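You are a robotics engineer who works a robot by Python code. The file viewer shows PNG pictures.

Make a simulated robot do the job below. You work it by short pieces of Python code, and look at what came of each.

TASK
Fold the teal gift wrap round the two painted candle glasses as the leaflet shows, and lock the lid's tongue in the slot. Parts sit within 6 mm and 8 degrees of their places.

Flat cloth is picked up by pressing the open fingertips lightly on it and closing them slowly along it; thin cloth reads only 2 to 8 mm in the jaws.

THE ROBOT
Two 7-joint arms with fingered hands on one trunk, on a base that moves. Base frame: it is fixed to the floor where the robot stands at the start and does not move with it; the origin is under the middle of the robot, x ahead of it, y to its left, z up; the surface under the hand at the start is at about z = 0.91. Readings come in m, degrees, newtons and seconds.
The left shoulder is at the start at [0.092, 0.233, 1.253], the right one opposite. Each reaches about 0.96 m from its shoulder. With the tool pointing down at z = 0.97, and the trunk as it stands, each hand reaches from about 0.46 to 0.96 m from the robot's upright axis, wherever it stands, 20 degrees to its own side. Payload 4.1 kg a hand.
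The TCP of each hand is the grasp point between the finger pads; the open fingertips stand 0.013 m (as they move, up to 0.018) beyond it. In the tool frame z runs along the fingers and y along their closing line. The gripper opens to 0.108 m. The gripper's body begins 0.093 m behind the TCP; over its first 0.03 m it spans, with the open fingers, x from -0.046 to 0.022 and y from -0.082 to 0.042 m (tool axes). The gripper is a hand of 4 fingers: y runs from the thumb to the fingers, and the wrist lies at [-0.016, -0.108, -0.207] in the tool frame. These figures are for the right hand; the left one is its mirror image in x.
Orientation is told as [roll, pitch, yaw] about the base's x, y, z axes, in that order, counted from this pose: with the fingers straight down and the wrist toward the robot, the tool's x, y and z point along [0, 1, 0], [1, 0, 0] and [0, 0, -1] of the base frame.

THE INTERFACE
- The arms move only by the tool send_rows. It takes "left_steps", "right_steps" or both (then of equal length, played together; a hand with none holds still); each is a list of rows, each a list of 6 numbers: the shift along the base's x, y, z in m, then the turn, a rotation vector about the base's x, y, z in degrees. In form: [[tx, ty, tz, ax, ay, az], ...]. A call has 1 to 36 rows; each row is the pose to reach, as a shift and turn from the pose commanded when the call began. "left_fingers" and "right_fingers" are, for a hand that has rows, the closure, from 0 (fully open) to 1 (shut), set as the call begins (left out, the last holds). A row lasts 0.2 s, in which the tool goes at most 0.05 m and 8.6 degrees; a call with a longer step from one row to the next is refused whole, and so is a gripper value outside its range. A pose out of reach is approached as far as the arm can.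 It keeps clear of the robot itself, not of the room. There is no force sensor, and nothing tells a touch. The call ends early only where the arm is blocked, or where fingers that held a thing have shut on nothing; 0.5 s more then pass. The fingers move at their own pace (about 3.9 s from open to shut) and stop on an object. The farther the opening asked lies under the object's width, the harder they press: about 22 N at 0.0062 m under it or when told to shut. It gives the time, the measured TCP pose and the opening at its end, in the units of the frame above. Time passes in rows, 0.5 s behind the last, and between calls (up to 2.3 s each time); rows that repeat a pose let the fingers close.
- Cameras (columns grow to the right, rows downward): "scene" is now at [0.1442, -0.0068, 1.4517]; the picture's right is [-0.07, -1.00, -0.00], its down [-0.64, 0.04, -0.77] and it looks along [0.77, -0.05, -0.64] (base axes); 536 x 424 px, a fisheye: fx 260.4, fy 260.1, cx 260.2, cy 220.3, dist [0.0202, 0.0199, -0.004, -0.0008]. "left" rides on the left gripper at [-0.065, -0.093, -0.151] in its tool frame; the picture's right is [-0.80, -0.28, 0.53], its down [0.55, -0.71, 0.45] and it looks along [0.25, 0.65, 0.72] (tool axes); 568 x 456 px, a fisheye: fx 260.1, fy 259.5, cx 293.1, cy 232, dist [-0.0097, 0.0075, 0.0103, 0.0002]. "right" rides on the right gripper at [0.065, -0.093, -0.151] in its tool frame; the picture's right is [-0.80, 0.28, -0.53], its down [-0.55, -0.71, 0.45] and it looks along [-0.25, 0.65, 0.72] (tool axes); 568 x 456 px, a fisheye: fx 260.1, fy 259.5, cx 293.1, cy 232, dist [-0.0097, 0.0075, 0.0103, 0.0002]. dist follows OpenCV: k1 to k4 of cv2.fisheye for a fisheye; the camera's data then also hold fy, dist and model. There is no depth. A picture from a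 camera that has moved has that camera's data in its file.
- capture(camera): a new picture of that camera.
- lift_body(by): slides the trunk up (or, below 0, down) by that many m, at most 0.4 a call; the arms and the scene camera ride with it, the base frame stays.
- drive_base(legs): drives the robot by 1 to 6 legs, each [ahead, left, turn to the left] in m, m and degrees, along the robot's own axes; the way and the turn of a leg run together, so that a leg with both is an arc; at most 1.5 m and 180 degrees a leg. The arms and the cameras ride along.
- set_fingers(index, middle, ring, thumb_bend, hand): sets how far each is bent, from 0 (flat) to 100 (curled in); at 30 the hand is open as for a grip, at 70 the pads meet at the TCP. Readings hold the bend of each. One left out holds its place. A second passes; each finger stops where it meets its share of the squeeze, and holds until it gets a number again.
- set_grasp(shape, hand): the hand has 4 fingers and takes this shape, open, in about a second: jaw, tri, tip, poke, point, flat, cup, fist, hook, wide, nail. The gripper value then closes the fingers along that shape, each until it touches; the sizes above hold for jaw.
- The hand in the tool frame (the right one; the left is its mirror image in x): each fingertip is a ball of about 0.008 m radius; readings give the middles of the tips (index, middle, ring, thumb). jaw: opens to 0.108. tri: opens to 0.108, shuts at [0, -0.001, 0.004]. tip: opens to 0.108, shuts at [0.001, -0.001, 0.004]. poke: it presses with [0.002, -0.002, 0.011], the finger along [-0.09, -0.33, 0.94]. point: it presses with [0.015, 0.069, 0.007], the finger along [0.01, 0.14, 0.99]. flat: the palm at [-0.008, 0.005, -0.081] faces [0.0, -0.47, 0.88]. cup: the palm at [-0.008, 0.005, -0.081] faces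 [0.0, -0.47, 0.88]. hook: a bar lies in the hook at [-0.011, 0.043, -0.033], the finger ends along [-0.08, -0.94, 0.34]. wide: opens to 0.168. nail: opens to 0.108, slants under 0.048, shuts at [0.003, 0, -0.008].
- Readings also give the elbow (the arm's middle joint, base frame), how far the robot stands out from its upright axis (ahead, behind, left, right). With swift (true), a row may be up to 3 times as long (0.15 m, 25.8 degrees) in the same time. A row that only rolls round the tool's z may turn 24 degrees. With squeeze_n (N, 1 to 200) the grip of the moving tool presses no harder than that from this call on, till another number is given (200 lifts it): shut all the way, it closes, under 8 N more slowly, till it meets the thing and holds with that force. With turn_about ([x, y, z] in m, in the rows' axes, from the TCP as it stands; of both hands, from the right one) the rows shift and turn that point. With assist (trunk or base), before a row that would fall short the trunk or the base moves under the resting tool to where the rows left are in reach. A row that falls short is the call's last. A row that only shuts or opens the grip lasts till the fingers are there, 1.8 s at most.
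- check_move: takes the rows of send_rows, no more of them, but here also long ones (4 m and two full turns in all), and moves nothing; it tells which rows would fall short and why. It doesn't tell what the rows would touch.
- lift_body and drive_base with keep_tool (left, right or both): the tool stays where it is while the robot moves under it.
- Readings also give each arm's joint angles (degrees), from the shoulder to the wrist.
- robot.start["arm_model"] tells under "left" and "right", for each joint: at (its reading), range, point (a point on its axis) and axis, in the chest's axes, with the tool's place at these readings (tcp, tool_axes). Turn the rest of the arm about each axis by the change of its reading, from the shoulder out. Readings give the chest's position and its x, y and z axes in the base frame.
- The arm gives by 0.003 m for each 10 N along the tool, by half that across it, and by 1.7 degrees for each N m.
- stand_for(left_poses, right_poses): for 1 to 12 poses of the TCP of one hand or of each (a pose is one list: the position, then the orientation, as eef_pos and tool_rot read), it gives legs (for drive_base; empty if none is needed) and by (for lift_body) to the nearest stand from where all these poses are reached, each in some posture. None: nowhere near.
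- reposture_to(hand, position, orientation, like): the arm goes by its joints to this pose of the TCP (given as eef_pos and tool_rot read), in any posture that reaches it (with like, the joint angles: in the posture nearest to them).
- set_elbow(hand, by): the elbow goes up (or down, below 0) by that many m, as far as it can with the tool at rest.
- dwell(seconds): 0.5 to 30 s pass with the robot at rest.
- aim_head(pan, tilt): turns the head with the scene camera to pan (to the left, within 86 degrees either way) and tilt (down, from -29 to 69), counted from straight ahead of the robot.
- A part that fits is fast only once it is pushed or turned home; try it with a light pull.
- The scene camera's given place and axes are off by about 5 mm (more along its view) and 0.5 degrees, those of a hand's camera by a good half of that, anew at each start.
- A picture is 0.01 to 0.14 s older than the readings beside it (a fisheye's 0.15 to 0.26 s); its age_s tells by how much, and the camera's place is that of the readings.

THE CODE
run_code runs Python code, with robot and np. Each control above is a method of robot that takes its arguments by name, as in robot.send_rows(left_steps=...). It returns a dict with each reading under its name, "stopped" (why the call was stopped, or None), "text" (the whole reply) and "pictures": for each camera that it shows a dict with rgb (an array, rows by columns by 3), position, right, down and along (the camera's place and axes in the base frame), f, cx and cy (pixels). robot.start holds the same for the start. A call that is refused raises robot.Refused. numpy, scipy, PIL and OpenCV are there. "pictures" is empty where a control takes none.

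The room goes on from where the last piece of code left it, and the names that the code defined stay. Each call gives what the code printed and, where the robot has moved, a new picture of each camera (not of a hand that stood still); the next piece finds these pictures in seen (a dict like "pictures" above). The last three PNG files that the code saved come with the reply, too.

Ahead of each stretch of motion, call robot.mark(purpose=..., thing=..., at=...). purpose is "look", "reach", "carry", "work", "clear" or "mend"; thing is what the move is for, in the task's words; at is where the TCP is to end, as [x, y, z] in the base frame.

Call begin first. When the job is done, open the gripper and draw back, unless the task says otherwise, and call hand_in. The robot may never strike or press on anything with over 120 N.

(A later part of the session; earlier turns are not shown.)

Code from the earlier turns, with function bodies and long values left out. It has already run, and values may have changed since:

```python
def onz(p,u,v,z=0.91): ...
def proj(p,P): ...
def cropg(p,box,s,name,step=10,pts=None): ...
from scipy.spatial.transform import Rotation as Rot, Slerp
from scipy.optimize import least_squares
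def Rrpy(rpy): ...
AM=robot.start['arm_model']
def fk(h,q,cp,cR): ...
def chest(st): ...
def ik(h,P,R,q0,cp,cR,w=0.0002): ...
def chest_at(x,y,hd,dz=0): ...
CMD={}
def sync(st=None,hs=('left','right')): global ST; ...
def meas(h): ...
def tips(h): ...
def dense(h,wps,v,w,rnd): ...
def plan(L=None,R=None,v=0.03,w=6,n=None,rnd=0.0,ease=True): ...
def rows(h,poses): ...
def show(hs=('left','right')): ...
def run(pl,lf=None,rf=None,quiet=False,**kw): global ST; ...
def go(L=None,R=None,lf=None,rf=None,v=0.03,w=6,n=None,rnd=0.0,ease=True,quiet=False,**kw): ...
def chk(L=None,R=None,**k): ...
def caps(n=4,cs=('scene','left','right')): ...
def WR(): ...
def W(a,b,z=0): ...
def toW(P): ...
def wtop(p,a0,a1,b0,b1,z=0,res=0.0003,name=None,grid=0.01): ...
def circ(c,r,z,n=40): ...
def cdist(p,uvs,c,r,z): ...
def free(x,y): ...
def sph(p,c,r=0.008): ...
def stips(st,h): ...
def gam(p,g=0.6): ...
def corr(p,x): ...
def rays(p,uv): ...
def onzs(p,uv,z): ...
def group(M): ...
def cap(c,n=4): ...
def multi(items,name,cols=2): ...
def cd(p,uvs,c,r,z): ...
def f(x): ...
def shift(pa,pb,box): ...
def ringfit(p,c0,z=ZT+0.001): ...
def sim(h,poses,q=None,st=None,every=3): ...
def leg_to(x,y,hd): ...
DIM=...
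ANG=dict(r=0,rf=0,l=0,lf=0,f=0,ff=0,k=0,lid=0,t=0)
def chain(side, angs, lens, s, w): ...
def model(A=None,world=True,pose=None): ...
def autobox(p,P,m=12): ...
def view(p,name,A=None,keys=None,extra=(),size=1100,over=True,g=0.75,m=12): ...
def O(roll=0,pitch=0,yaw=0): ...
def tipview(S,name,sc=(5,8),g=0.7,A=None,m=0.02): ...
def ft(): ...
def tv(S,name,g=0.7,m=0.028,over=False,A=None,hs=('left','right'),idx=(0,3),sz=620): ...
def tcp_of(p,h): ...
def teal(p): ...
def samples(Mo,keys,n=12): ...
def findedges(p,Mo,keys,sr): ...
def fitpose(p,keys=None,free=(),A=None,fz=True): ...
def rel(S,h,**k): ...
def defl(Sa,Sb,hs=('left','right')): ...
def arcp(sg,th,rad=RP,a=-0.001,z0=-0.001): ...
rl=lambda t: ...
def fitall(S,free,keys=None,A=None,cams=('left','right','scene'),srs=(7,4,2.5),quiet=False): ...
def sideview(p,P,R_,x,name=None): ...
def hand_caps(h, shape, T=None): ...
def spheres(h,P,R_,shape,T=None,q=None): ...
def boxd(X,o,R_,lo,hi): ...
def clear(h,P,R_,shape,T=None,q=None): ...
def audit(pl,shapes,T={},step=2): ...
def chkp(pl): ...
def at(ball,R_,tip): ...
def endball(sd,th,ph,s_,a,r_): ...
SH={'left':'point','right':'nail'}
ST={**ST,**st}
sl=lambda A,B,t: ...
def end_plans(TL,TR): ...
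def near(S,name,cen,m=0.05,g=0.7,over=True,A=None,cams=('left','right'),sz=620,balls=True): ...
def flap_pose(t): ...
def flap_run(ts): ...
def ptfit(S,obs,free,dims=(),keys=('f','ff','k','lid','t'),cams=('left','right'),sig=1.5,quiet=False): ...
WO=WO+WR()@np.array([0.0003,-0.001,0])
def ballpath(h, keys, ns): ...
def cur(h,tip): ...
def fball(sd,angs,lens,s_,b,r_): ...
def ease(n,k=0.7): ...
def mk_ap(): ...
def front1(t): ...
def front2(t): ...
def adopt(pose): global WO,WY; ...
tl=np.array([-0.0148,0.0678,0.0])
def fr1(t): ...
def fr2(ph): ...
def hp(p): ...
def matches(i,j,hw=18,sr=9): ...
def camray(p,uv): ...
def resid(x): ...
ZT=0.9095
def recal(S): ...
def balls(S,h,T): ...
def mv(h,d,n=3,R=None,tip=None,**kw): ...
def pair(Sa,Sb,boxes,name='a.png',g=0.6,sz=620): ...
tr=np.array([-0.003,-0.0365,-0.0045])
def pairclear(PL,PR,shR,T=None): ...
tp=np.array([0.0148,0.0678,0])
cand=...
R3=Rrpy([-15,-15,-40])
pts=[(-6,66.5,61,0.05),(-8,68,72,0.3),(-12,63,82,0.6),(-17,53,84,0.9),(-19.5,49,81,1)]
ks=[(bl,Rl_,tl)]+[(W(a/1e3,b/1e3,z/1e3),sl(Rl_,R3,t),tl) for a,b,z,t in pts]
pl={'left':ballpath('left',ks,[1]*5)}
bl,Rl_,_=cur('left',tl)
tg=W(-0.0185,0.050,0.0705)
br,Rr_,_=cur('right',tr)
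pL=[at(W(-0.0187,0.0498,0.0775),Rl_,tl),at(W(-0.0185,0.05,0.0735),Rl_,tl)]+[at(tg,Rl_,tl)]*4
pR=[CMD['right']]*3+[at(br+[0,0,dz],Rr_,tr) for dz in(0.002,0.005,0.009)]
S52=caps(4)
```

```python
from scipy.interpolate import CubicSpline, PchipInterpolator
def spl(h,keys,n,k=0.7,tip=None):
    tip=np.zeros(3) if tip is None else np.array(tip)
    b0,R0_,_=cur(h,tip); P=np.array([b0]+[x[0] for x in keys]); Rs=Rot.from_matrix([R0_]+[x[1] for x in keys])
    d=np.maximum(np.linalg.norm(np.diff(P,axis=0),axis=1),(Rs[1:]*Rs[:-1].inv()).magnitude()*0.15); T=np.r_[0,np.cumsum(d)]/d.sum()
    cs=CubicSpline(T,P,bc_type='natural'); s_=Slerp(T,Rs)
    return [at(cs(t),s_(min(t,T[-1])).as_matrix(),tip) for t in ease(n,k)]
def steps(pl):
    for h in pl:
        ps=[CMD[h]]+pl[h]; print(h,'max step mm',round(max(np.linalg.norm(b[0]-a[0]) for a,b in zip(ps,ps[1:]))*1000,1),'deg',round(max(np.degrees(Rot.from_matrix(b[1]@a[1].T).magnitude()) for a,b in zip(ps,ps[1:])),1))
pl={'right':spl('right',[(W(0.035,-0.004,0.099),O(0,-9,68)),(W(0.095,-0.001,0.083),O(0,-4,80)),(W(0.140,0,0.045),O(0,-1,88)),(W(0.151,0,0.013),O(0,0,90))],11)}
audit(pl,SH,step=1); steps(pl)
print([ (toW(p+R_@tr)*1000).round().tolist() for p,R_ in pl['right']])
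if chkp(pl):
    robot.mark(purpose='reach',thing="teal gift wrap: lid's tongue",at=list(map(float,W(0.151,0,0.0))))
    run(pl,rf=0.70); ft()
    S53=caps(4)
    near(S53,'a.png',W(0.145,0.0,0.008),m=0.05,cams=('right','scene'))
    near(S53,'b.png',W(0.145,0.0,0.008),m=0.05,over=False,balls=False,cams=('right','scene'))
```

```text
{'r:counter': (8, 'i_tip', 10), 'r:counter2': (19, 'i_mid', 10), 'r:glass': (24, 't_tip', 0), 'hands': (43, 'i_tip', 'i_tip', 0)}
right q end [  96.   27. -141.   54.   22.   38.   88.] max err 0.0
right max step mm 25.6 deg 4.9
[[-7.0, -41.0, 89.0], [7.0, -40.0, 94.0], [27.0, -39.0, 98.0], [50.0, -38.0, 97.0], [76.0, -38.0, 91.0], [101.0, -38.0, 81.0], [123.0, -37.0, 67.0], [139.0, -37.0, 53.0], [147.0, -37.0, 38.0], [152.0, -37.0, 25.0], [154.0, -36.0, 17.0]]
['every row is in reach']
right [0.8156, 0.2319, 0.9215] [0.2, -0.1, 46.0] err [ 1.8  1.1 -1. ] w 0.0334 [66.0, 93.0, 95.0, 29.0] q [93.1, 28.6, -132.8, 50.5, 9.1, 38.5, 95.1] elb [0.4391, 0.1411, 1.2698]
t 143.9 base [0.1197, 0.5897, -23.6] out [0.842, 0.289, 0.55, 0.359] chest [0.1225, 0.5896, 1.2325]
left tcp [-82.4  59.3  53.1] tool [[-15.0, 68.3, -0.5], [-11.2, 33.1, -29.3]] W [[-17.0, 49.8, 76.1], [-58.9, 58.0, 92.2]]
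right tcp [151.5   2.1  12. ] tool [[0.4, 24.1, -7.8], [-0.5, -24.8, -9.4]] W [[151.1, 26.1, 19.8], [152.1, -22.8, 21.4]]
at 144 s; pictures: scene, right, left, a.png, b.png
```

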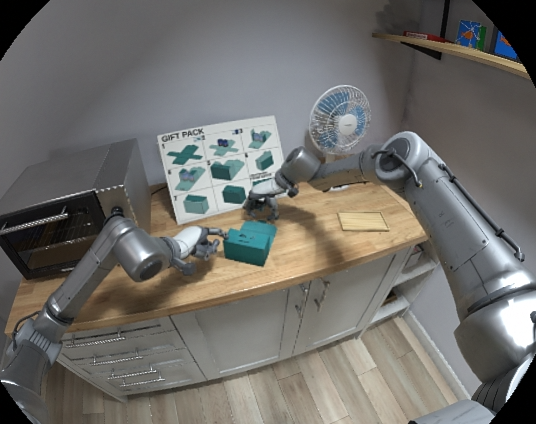

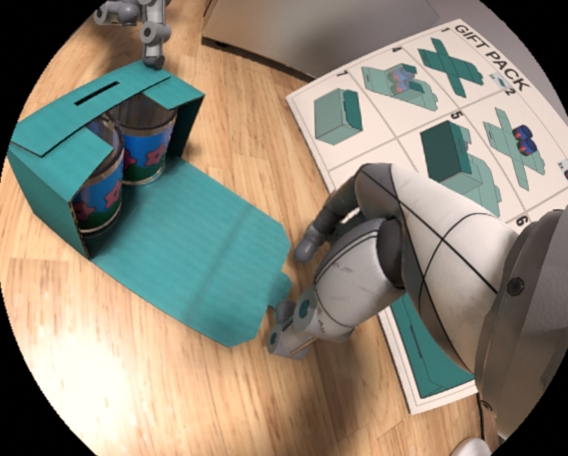

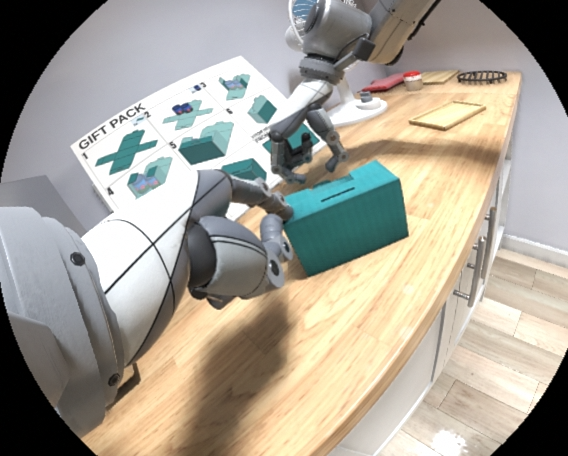

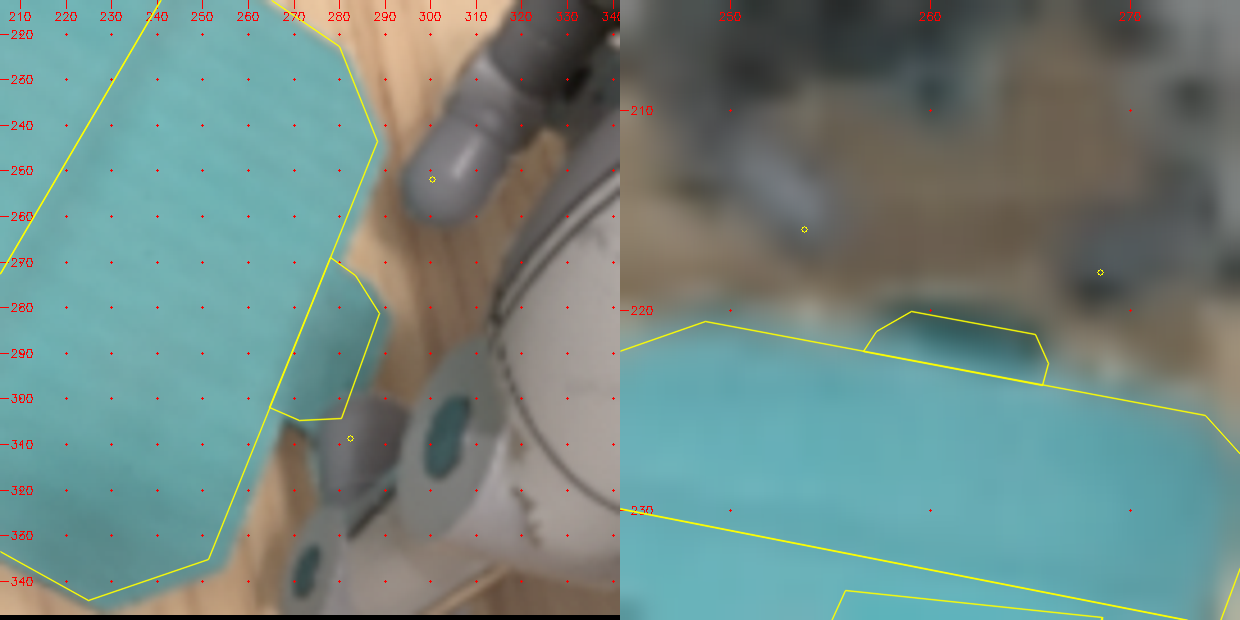

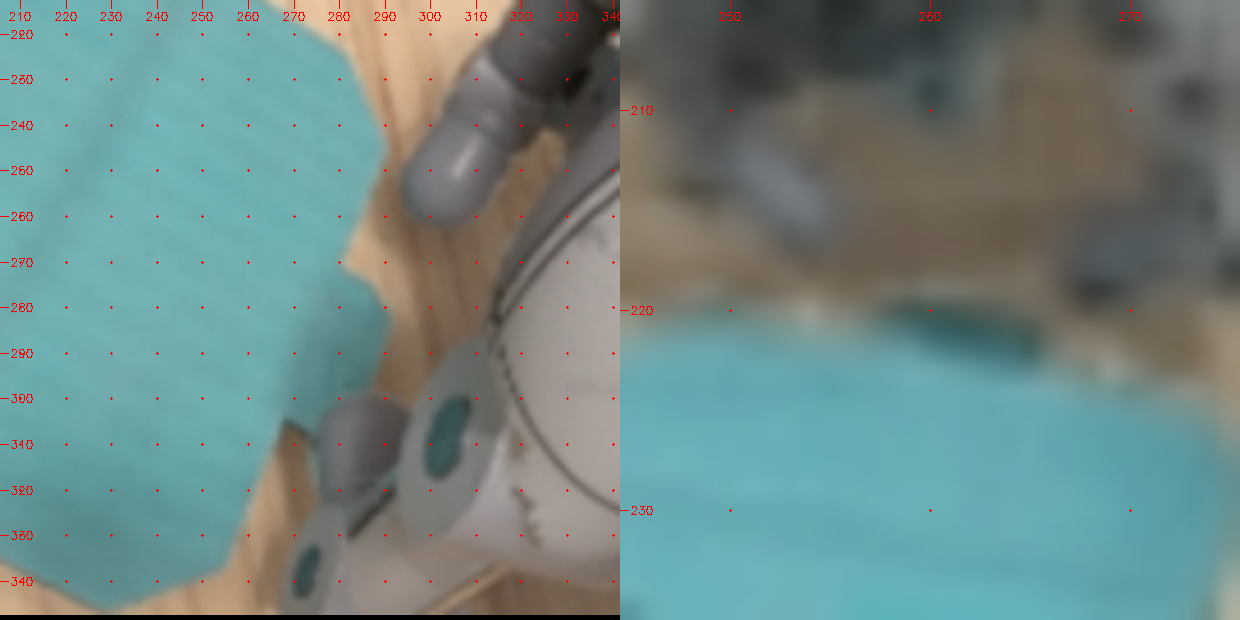

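```python
S53=caps(8)
p=S53['right']
cropg(gam(p,0.7),(0,40,220,270),5.2,'a.png',pts=list(model().values()))
cropg(gam(p,0.7),(0,40,220,270),5.2,'b.png')
cropg(gam(p,0.8),(280,10,568,240),4.2,'c.png',step=40)
for uv in[(280.5,271),(268,305),(290.5,245),(281.5,223),(255,337.5),(228.5,346.5),(292,282),(286.5,274.5)]: print(uv,(toW(onz(p,*uv,z=ZT+0.0016))*1000).round(1))
print(toW(tcp_of(p,'right')[0])*1000)
```

```text
(280.5, 271) [148.7  14.1   1.6]
(268, 305) [149.3 -16.3   1.6]
(290.5, 245) [148.5  41.3   1.6]
(281.5, 223) [133.6  56.    1.6]
(255, 337.5) [149.2 -42.6   1.6]
(228.5, 346.5) [134.9 -56.4   1.6]
(292, 282) [160.9  11.    1.6]
(286.5, 274.5) [154.4  14.3   1.6]
[153.5558   0.9862  13.9235]
at 144 s; pictures: a.png, b.png, c.png
```

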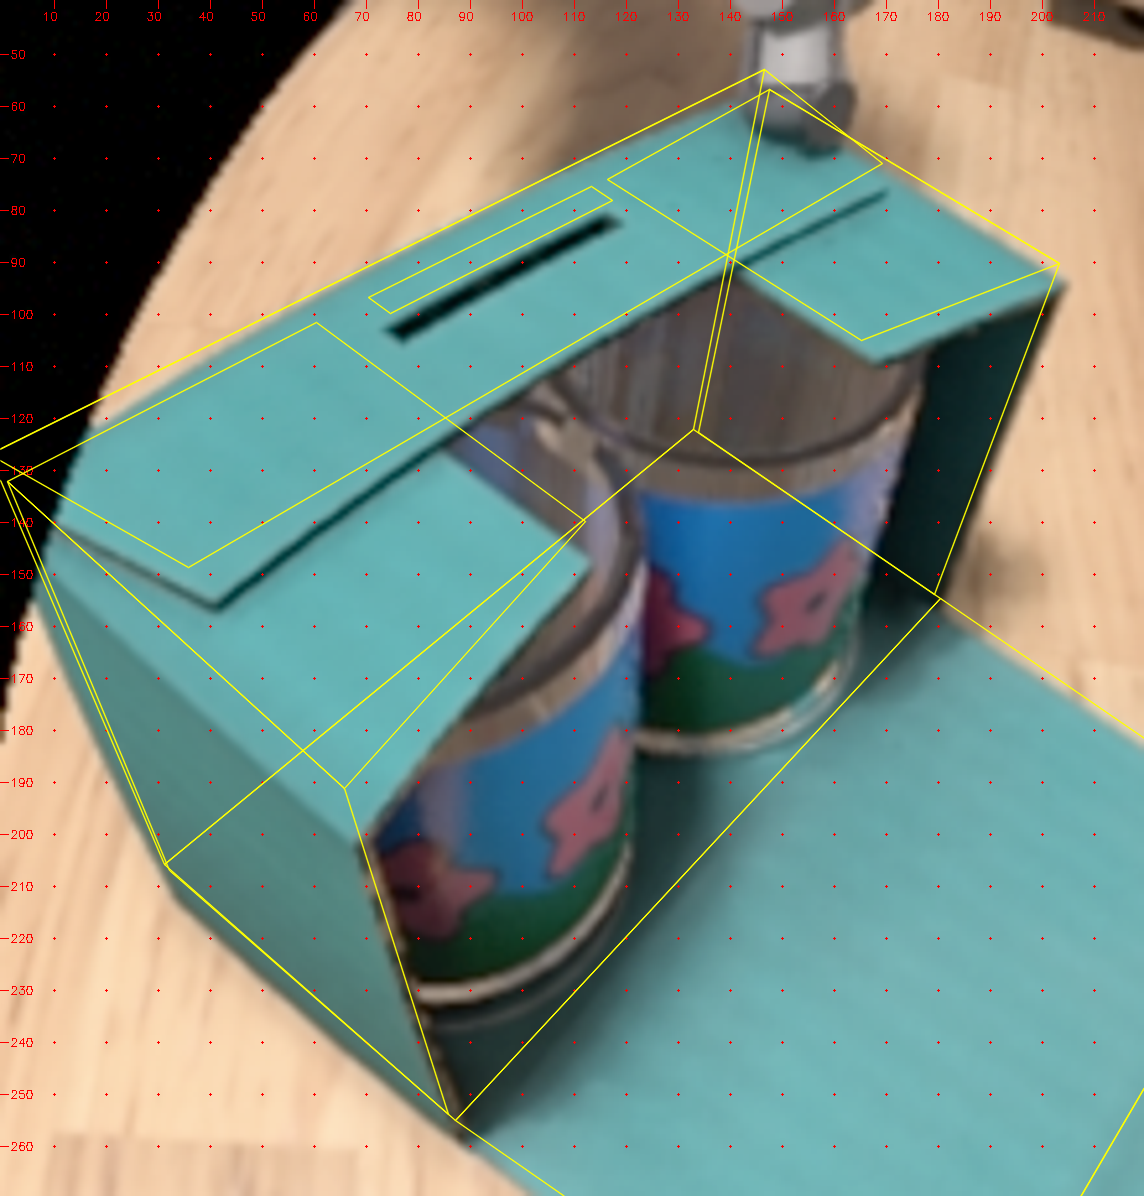

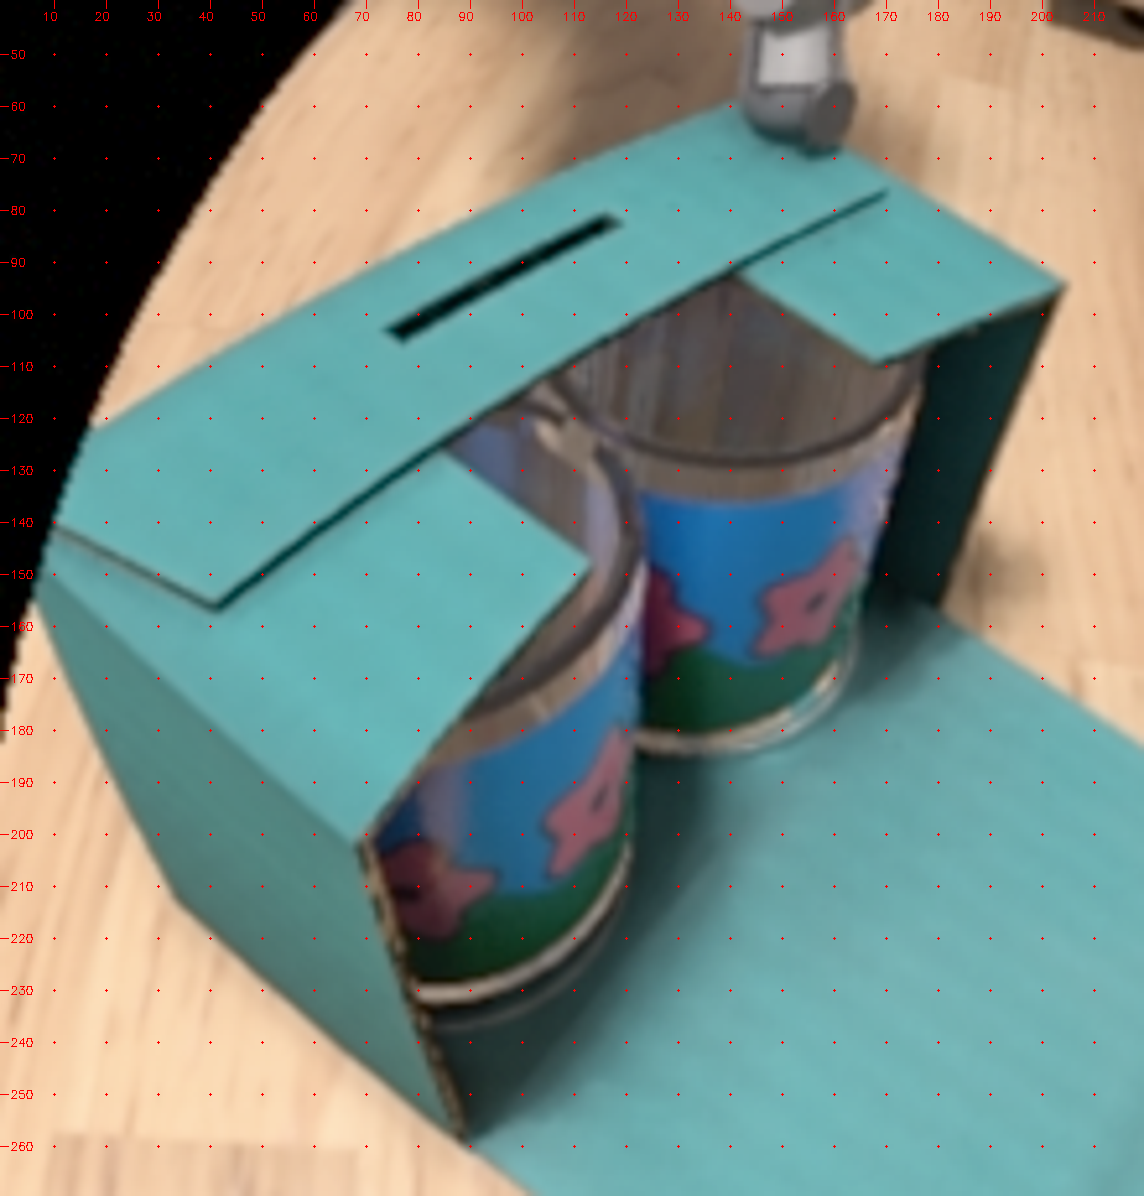

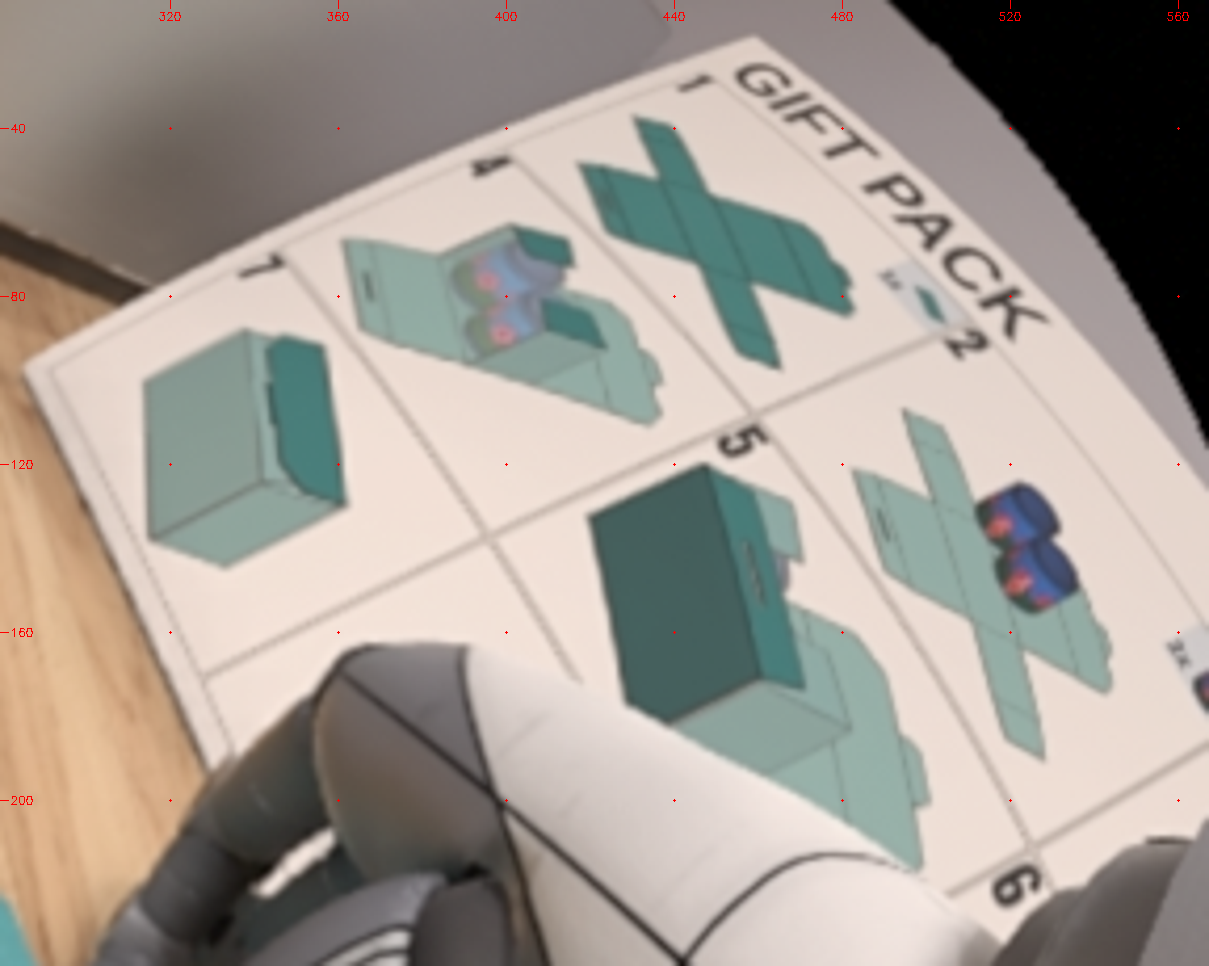

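```python
def fit6(p,obs,free=(),dims=(),A=None,wz=0.7,wr=2.0,quiet=False):
    # obs: (key,idx,uv,offset in wrap frame mm); free pose (6), angles, dims
    A={**ANG,**(A or {})}; D0=dict(DIM); nf=len(free)
    def pts(x):
        for j,d in enumerate(dims): DIM[d]=D0[d]+x[6+nf+j]/1000
        M=model({**A,**dict(zip(free,x[6:6+nf]))},world=False); DIM.update(D0)
        X=np.array([M[k][i]+np.array(o)/1000 for k,i,uv,o in obs]); return WO+(Rot.from_rotvec(np.radians(x[3:6])).apply(X)+x[:3]/1000)@WR().T
    U=np.array([o[2] for o in obs],float); x0=np.r_[np.zeros(6),[A[k] for k in free],np.zeros(len(dims))]
    f=lambda x:np.r_[(proj(p,pts(x))-U).ravel(),x[2]*wz,x[3:5]*wr,x[6+nf:]*0.3,(x[6:6+nf]-x0[6:6+nf])*0.003]
    o=least_squares(f,x0,loss='soft_l1'); x=o.x
    if not quiet: print('pose',x[:6].round(1),dict(zip(free,x[6:6+nf].round(1).tolist())),dict(zip(dims,x[6+nf:].round(1).tolist())),'res',o.fun[:2*len(obs)].round(1).tolist())
    return x,pts(x)
up=(0,0,0.8)
obs=[('t',0,(280.5,271),up),('t',5,(268,305),up),('lid',2,(290.5,245),up),('lid',1,(281.5,223),up),('lid',3,(255,337.5),up),('lid',4,(228.5,346.5),(0,0,-0.5)),('t',2,(292,282),up),
('slot',0,(116,80.5),up),('slot',1,(119.5,82.5),up),('slot',2,(77,105.7),up),('slot',3,(73.3,103),up),('ff',1,(170.5,75.5),up),('ff',2,(41.3,155.3),up),
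('r',1,(68.5,202),(0,-0.8,0.8)),('r',0,(88.5,260),(0,-0.8,-0.8)),('r',3,(33.5,212.5),(0,-0.8,-0.8)),('rf',1,(113.3,148.3),up),('l',1,(204.5,94.3),(0,0.8,0.8)),('lf',1,(168,109.5),up),('l',0,(180,156),up)]
x,X=fit6(p,obs,free=('r','rf','l','lf','f','ff'),dims=('K','S0','S1','FF'))
P_,R_=tcp_of(p,'right'); print('tool frame of tongue root corners',((X[:2]-P_)@R_*1000).round(1))
x,X=fit6(p,obs,free=('r','rf','l','lf','f'),dims=('K','S0','S1','FF','F','E','A','B'),A={'ff':90})
print('tool frame of tongue root corners',((X[:2]-P_)@R_*1000).round(1))
```

```text
pose [ 2.9 -0.9 -1.9 -0.1  0.2  0.6] {'r': 88.9, 'rf': 92.0, 'l': 90.7, 'lf': 88.9, 'f': 89.9, 'ff': 92.2} {'K': 0.4, 'S0': 0.6, 'S1': -0.1, 'FF': -0.1} res [-0.1, -0.1, -0.1, -1.4, -0.5, 0.4, 0.0, 1.8, 0.3, -0.7, 0.6, -0.1, -0.9, 1.0, 0.0, -0.3, -0.0, 0.1, 0.3, -0.4, 0.4, -0.4, 0.3, -0.1, -1.3, 1.1, -1.1, -0.4, 0.4, 0.0, 0.6, 1.0, 0.4, 0.0, 0.4, -0.8, -1.1, -0.2, 0.5, 0.5]
tool frame of tongue root corners [[  4.1  14.7  14.8]
 [  3.8 -15.3  14.7]]
pose [ 3.  -1.6 -0.4 -0.2 -0.2  0.5] {'r': 89.6, 'rf': 90.1, 'l': 88.4, 'lf': 90.3, 'f': 90.7} {'K': -0.3, 'S0': 0.4, 'S1': -0.3, 'FF': -0.1, 'F': -1.1, 'E': -3.0, 'A': -0.3, 'B': -0.5} res [0.1, -0.5, -0.0, -1.3, -0.2, 0.2, 0.2, 1.4, 0.4, -0.9, 0.2, -0.2, -0.5, 0.8, 0.0, -0.1, 0.0, 0.2, -0.0, -0.1, 0.0, -0.1, 0.6, -0.2, -1.1, 0.5, -0.5, 0.0, -0.2, -0.5, -0.1, 0.2, 0.6, 0.0, 0.5, 0.2, -0.4, -0.1, 0.2, 0.3]
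tool frame of tongue root corners [[  4.8  13.6  12.4]
 [  4.6 -16.4  12.3]]
at 144 s; pictures: none, as the robot has not moved
```

```python
ANG.update(r=89.5,rf=90.5,l=89.5,lf=90,f=90,ff=91)
OP=O(0,0,90.3); P0=W(0.153,-0.0005,-0.0015)
robot.mark(purpose='reach',thing="teal gift wrap: lid's tongue",at=list(map(float,P0)))
run({'right':[(W(0.1525,-0.0004,0.007),OP),(W(0.153,-0.0005,0.002),OP),(P0,OP)]}); ft()
st=run({'right':[(P0,OP)]},rf=0.87,squeeze_n=6); ft()
S54=caps(4)
near(S54,'b.png',[W(0.150,0.0,0.005)]*2,m=0.035,over=False,balls=False,cams=('right','scene'))
print(st['text'][-600:])
```

```text
right [0.8172, 0.2313, 0.9097] [0.1, -0.2, 45.9] err [2.3 2.3 1.7] w 0.0335 [66.0, 93.0, 95.0, 29.0] q [89.3, 28.2, -127.2, 46.5, 1.6, 39.6, 98.2] elb [0.4367, 0.1378, 1.2445]
t 144.9 base [0.1197, 0.5897, -23.6] out [0.843, 0.289, 0.549, 0.364] chest [0.1209, 0.5894, 1.2328]
left tcp [-82.9  59.5  53.5] tool [[-15.0, 68.3, -0.5], [-11.2, 33.1, -29.3]] W [[-17.6, 50.0, 76.5], [-59.5, 58.1, 92.6]]
right tcp [153.1   2.7   0.2] tool [[0.4, 24.1, -7.8], [-0.5, -24.8, -9.4]] W [[152.7, 26.8, 8.1], [153.6, -22.1, 9.5]]
right [0.817, 0.2309, 0.9097] [0.1, -0.2, 45.9] err [2.1 1.9 1.7] w 0.022 [71.0, 98.0, 100.0, 28.0] q [89.3, 28.2, -127.3, 46.4, 1.6, 39.7, 98.2] elb [0.4367, 0.1378, 1.2445]
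t 146.6 base [0.1197, 0.5897, -23.6] out [0.843, 0.289, 0.549, 0.364] chest [0.1209, 0.5893, 1.2326]
left tcp [-82.6  59.4  53.5] tool [[-14.4, 66.4, -0.9], [-11.2, 33.1, -29.3]] W [[-19.2, 50.5, 76.2], [-59.1, 58.0, 92.6]]
right tcp [153.2   2.3   0.2] tool [[2.2, 18.1, -8.0], [-0.2, -19.3, -9.3]] W [[151.0, 20.4, 8.3], [153.4, -17.0, 9.4]]
0.0, 28.0]
right_fingertips: [[0.0022, 0.0181, -0.008], [-0.0105, -0.0044, -0.0589], [-0.027, -0.0068, -0.0672], [-0.0002, -0.0193, -0.0093]]
right_joint angles: [89.3, 28.2, -127.3, 46.4, 1.6, 39.7, 98.2]
right_elbow: [0.4367, 0.1378, 1.2445]
right joints allow a turn about the tool's z of: [40.0, -10.0]
trunk travel left (down, up): [-0.738, 0.202]
robot x, y, heading: [0.1197, 0.5897, -23.6]
stands out: [0.843, 0.289, 0.549, 0.364]
chest position: [0.1209, 0.5893, 1.2326]
chest axes: [[0.9166, -0.3997, -0.0035], [0.3997, 0.9167, -0.0006], [0.0034, -0.0009, 1.0]]
head pan, tilt: [-3.9, 39.4]
at 147 s; pictures: scene, right, b.png
```

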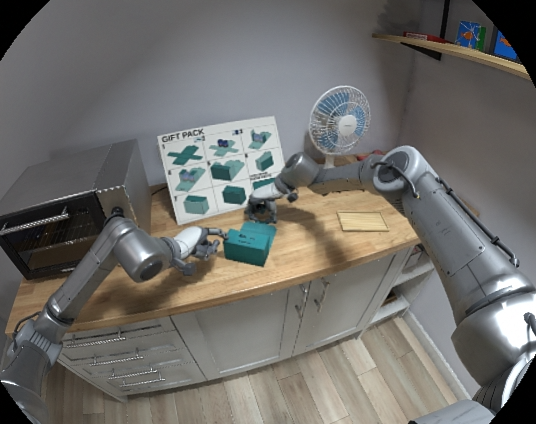

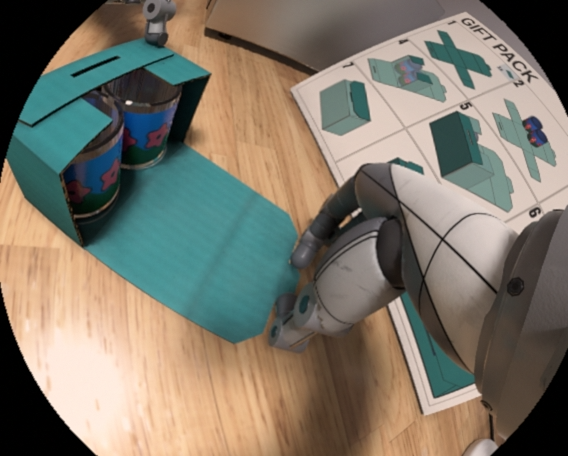

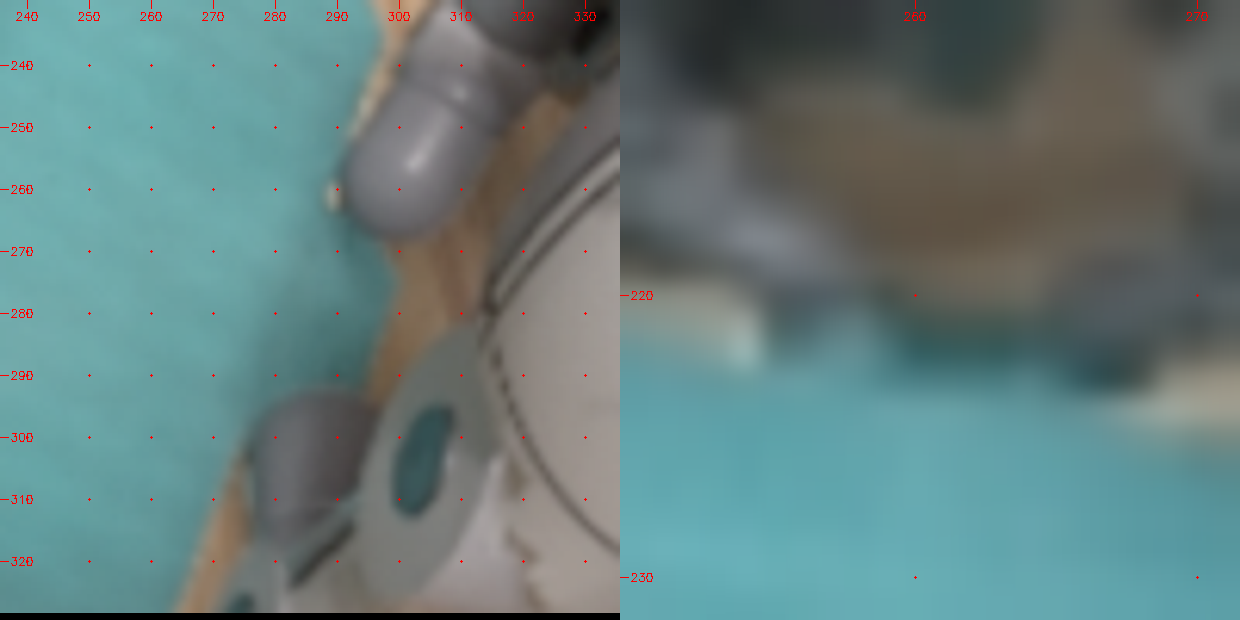

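```python
def Rb(deg): return Rot.from_rotvec(WR()@np.array([0,1.,0])*np.radians(deg)).as_matrix()
ps=[]
for t in ease(11):
    th=60*t; Rr=0.1238-0.0010*(th/55)**1.3
    ps.append((W(0.0292+Rr*np.cos(np.radians(th)),-0.0005,0.0005+Rr*np.sin(np.radians(th))),Rb(-38*t)@OP))
pl={'right':ps}; audit(pl,SH,step=1); steps(pl)
if chkp(pl):
    robot.mark(purpose='work',thing='teal gift wrap: lift the back wall and lid',at=list(map(float,ps[-1][0])))
    run(pl); ft()
    S55=caps(4); ANG.update(k=54,lid=13,t=4)
    near(S55,'a.png',W(0.06,0.0,0.06),m=0.09)
    near(S55,'b.png',W(0.06,0.0,0.06),m=0.09,over=False,balls=False)
```

```text
{'r:counter': (7, 'i_tip', 0), 'r:counter2': (12, 'i_mid', 0)}
right q end [ 118.   34. -143.   97.  -13.  -18.  105.] max err 0.0
right max step mm 16.4 deg 4.8
['every row is in reach']
right [0.7711, 0.2748, 1.0173] [-38.0, 0.2, 46.1] err [1.1 2.3 1.1] w 0.0214 [71.0, 100.0, 100.0, 29.0] q [117.9, 33.6, -143.4, 97.3, -12.9, -18.8, 106.8] elb [0.4032, 0.1686, 1.4344]
t 149.3 base [0.1197, 0.5897, -23.6] out [0.749, 0.289, 0.549, 0.337] chest [0.121, 0.5895, 1.2327]
left tcp [-84.4  59.4  53.3] tool [[-14.4, 66.4, -0.9], [-11.2, 33.1, -29.3]] W [[-21.0, 50.4, 76.0], [-61.0, 58.0, 92.4]]
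right tcp [ 89.7   1.9 107.8] tool [[2.9, 18.8, -7.5], [-0.2, -19.3, -9.3]] W [[82.7, 20.7, 111.9], [84.2, -17.4, 115.3]]
at 149 s; pictures: scene, right, left, a.png, b.png
```

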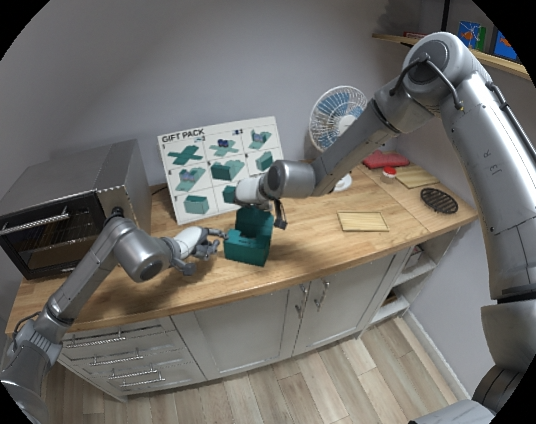

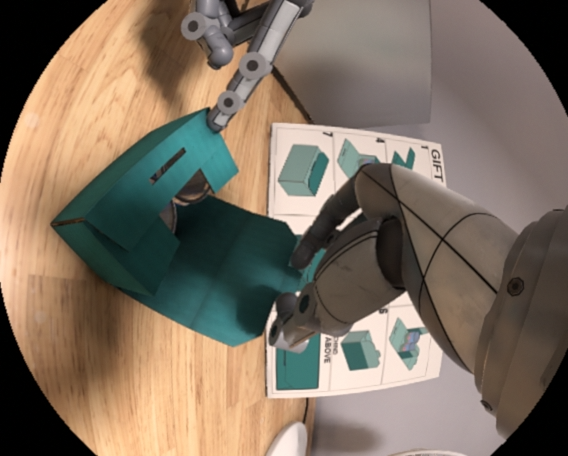

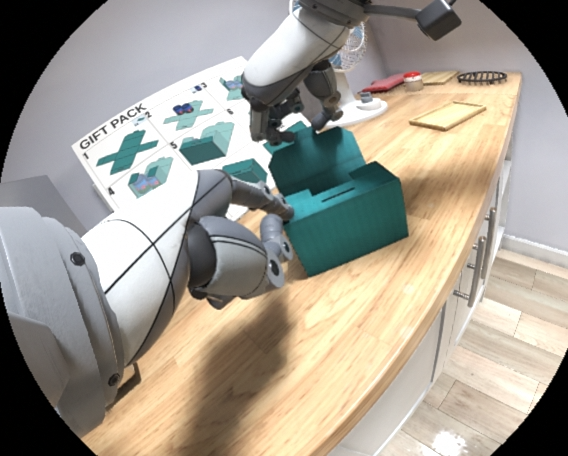

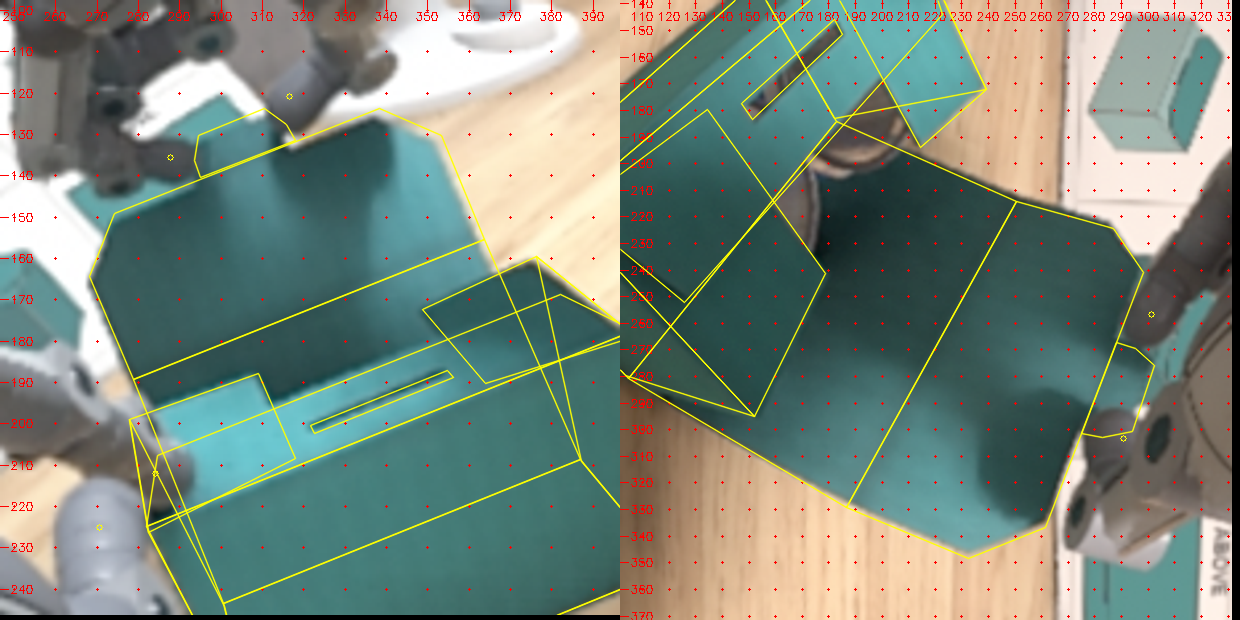

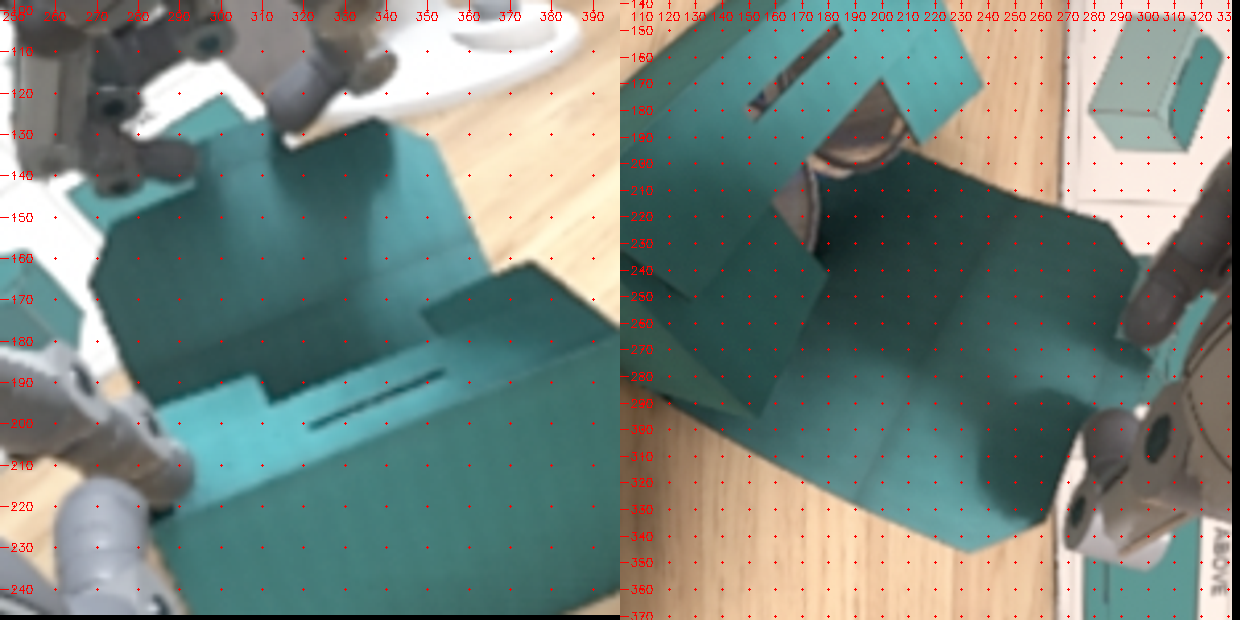

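```python
robot.mark(purpose='reach',thing="teal gift wrap: lid's tongue",at=list(map(float,W(0.13,0,0.05))))
st=robot.set_grasp(shape='tip',hand='right'); ST={**ST,**st}; SH['right']='tip'; show(['right']); ft()
S56=caps(4); ANG.update(k=22,lid=0,t=0)
near(S56,'a.png',W(0.09,0.0,0.04),m=0.1)
near(S56,'b.png',W(0.09,0.0,0.04),m=0.1,over=False,balls=False)
```

```text
right [0.7705, 0.2748, 1.0163] [-37.9, 0.2, 46.1] err [0.5 2.3 0.1] w 0.1053 [32.0, 94.0, 95.0, 29.0] q [117.9, 33.5, -143.5, 97.3, -12.9, -18.8, 106.7] elb [0.4057, 0.1704, 1.4365]
t 150.2 base [0.1197, 0.5897, -23.6] out [0.759, 0.289, 0.549, 0.337] chest [0.121, 0.5894, 1.2326]
left tcp [-84.2  59.8  52.4] tool [[-14.5, 68.1, -0.2], [-11.2, 33.1, -29.3]] W [[-19.0, 50.6, 75.0], [-60.8, 58.3, 91.5]]
right tcp [ 89.3   1.5 106.8] tool [[0.7, 55.6, 4.9], [-6.9, -59.4, 2.1]] W [[91.5, 57.1, 102.3], [96.2, -57.9, 109.6]]
at 150 s; pictures: scene, right, left, a.png, b.png
```

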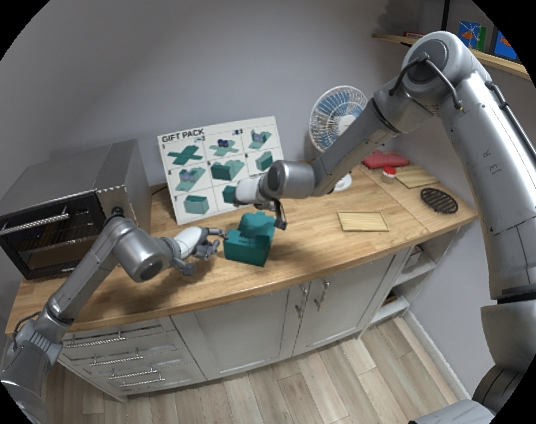

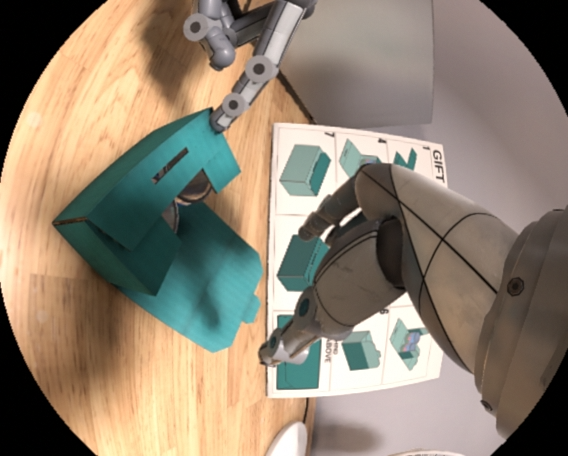

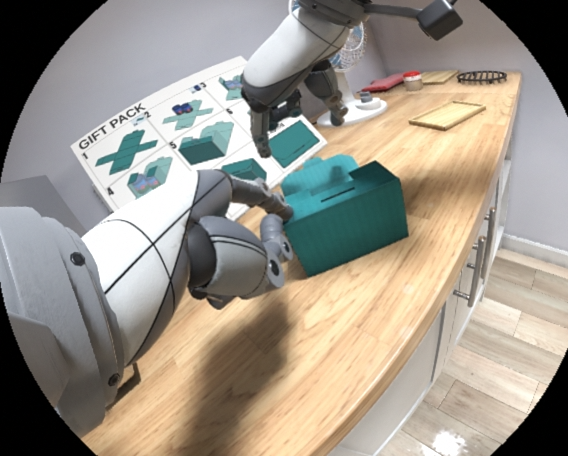

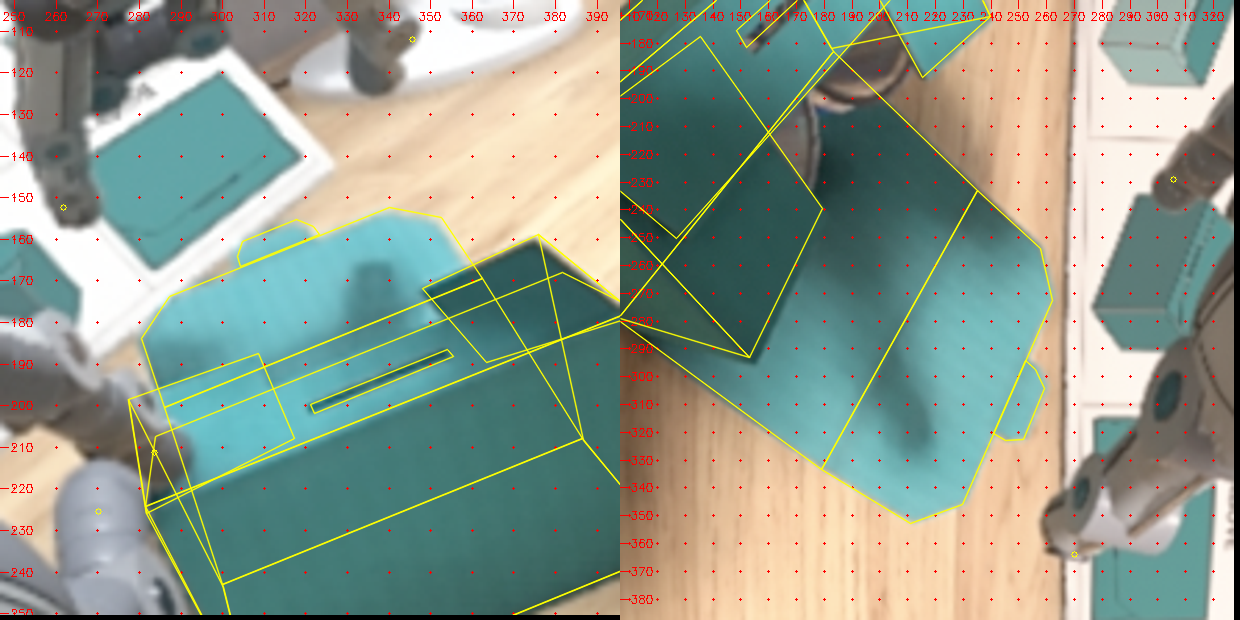

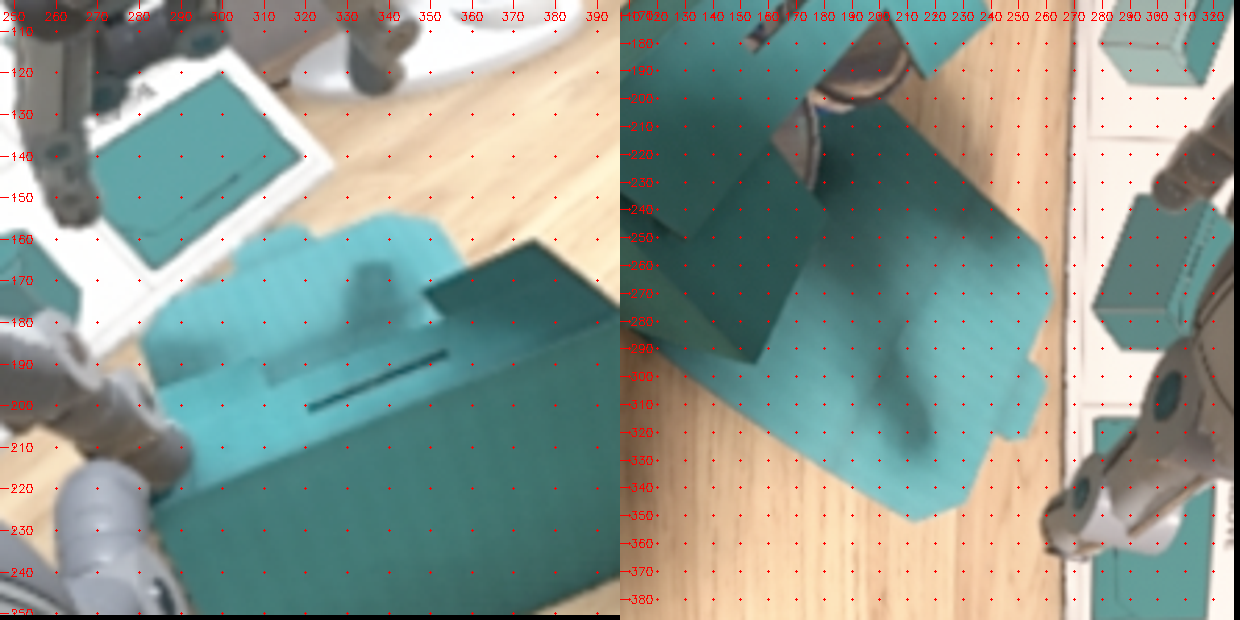

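```python
ANG.update(k=21.5)
OB=O(0,-3,0); Rc=CMD['right'][1]
pl={'right':spl('right',[(W(0.122,0,0.103),sl(Rc,OB,0.5)),(W(0.141,0,0.085),sl(Rc,OB,0.85)),(W(0.145,0,0.066),OB)],16,k=0.55)}
audit(pl,SH,step=1); steps(pl)
if chkp(pl):
    run(pl,rf=0.77,squeeze_n=200); ft()
    S57=caps(6)
    near(S57,'a.png',W(0.14,0.0,0.055),m=0.05)
    near(S57,'b.png',W(0.14,0.0,0.055),m=0.05,over=False,balls=False)
    near(S57,'c.png',W(0.14,0.0,0.065),m=0.08,over=False,balls=False,cams=('scene',))
```

```text
{'r:counter': (52, 't_tip', 15), 'r:glass': (47, 't_mid', 15)}
right q end [ 117.   18. -143.   87.   77.  -37.  124.] max err 0.0
right max step mm 6.7 deg 7.8
['every row is in reach']
right [0.8107, 0.237, 0.9762] [0.1, -3.1, -44.1] err [1.2 2.  0.7] w 0.0252 [61.0, 93.0, 95.0, 60.0] q [103.5, 28.6, -118.3, 87.1, 64.3, -57.8, 115.8] elb [0.4409, 0.1695, 1.3424]
t 153.9 base [0.1197, 0.5897, -23.6] out [0.824, 0.289, 0.55, 0.331] chest [0.1222, 0.5896, 1.2324]
left tcp [-84.1  60.2  52.8] tool [[-14.5, 68.1, -0.2], [-11.2, 33.1, -29.3]] W [[-18.8, 51.1, 75.4], [-60.7, 58.9, 91.9]]
right tcp [144.4   2.3  66.7] tool [[0.2, 19.8, 4.4], [-0.3, -19.1, 3.6]] W [[164.5, 2.5, 63.4], [125.6, 2.0, 62.1]]
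at 154 s; pictures: scene, right, left, a.png, b.png, c.png
```

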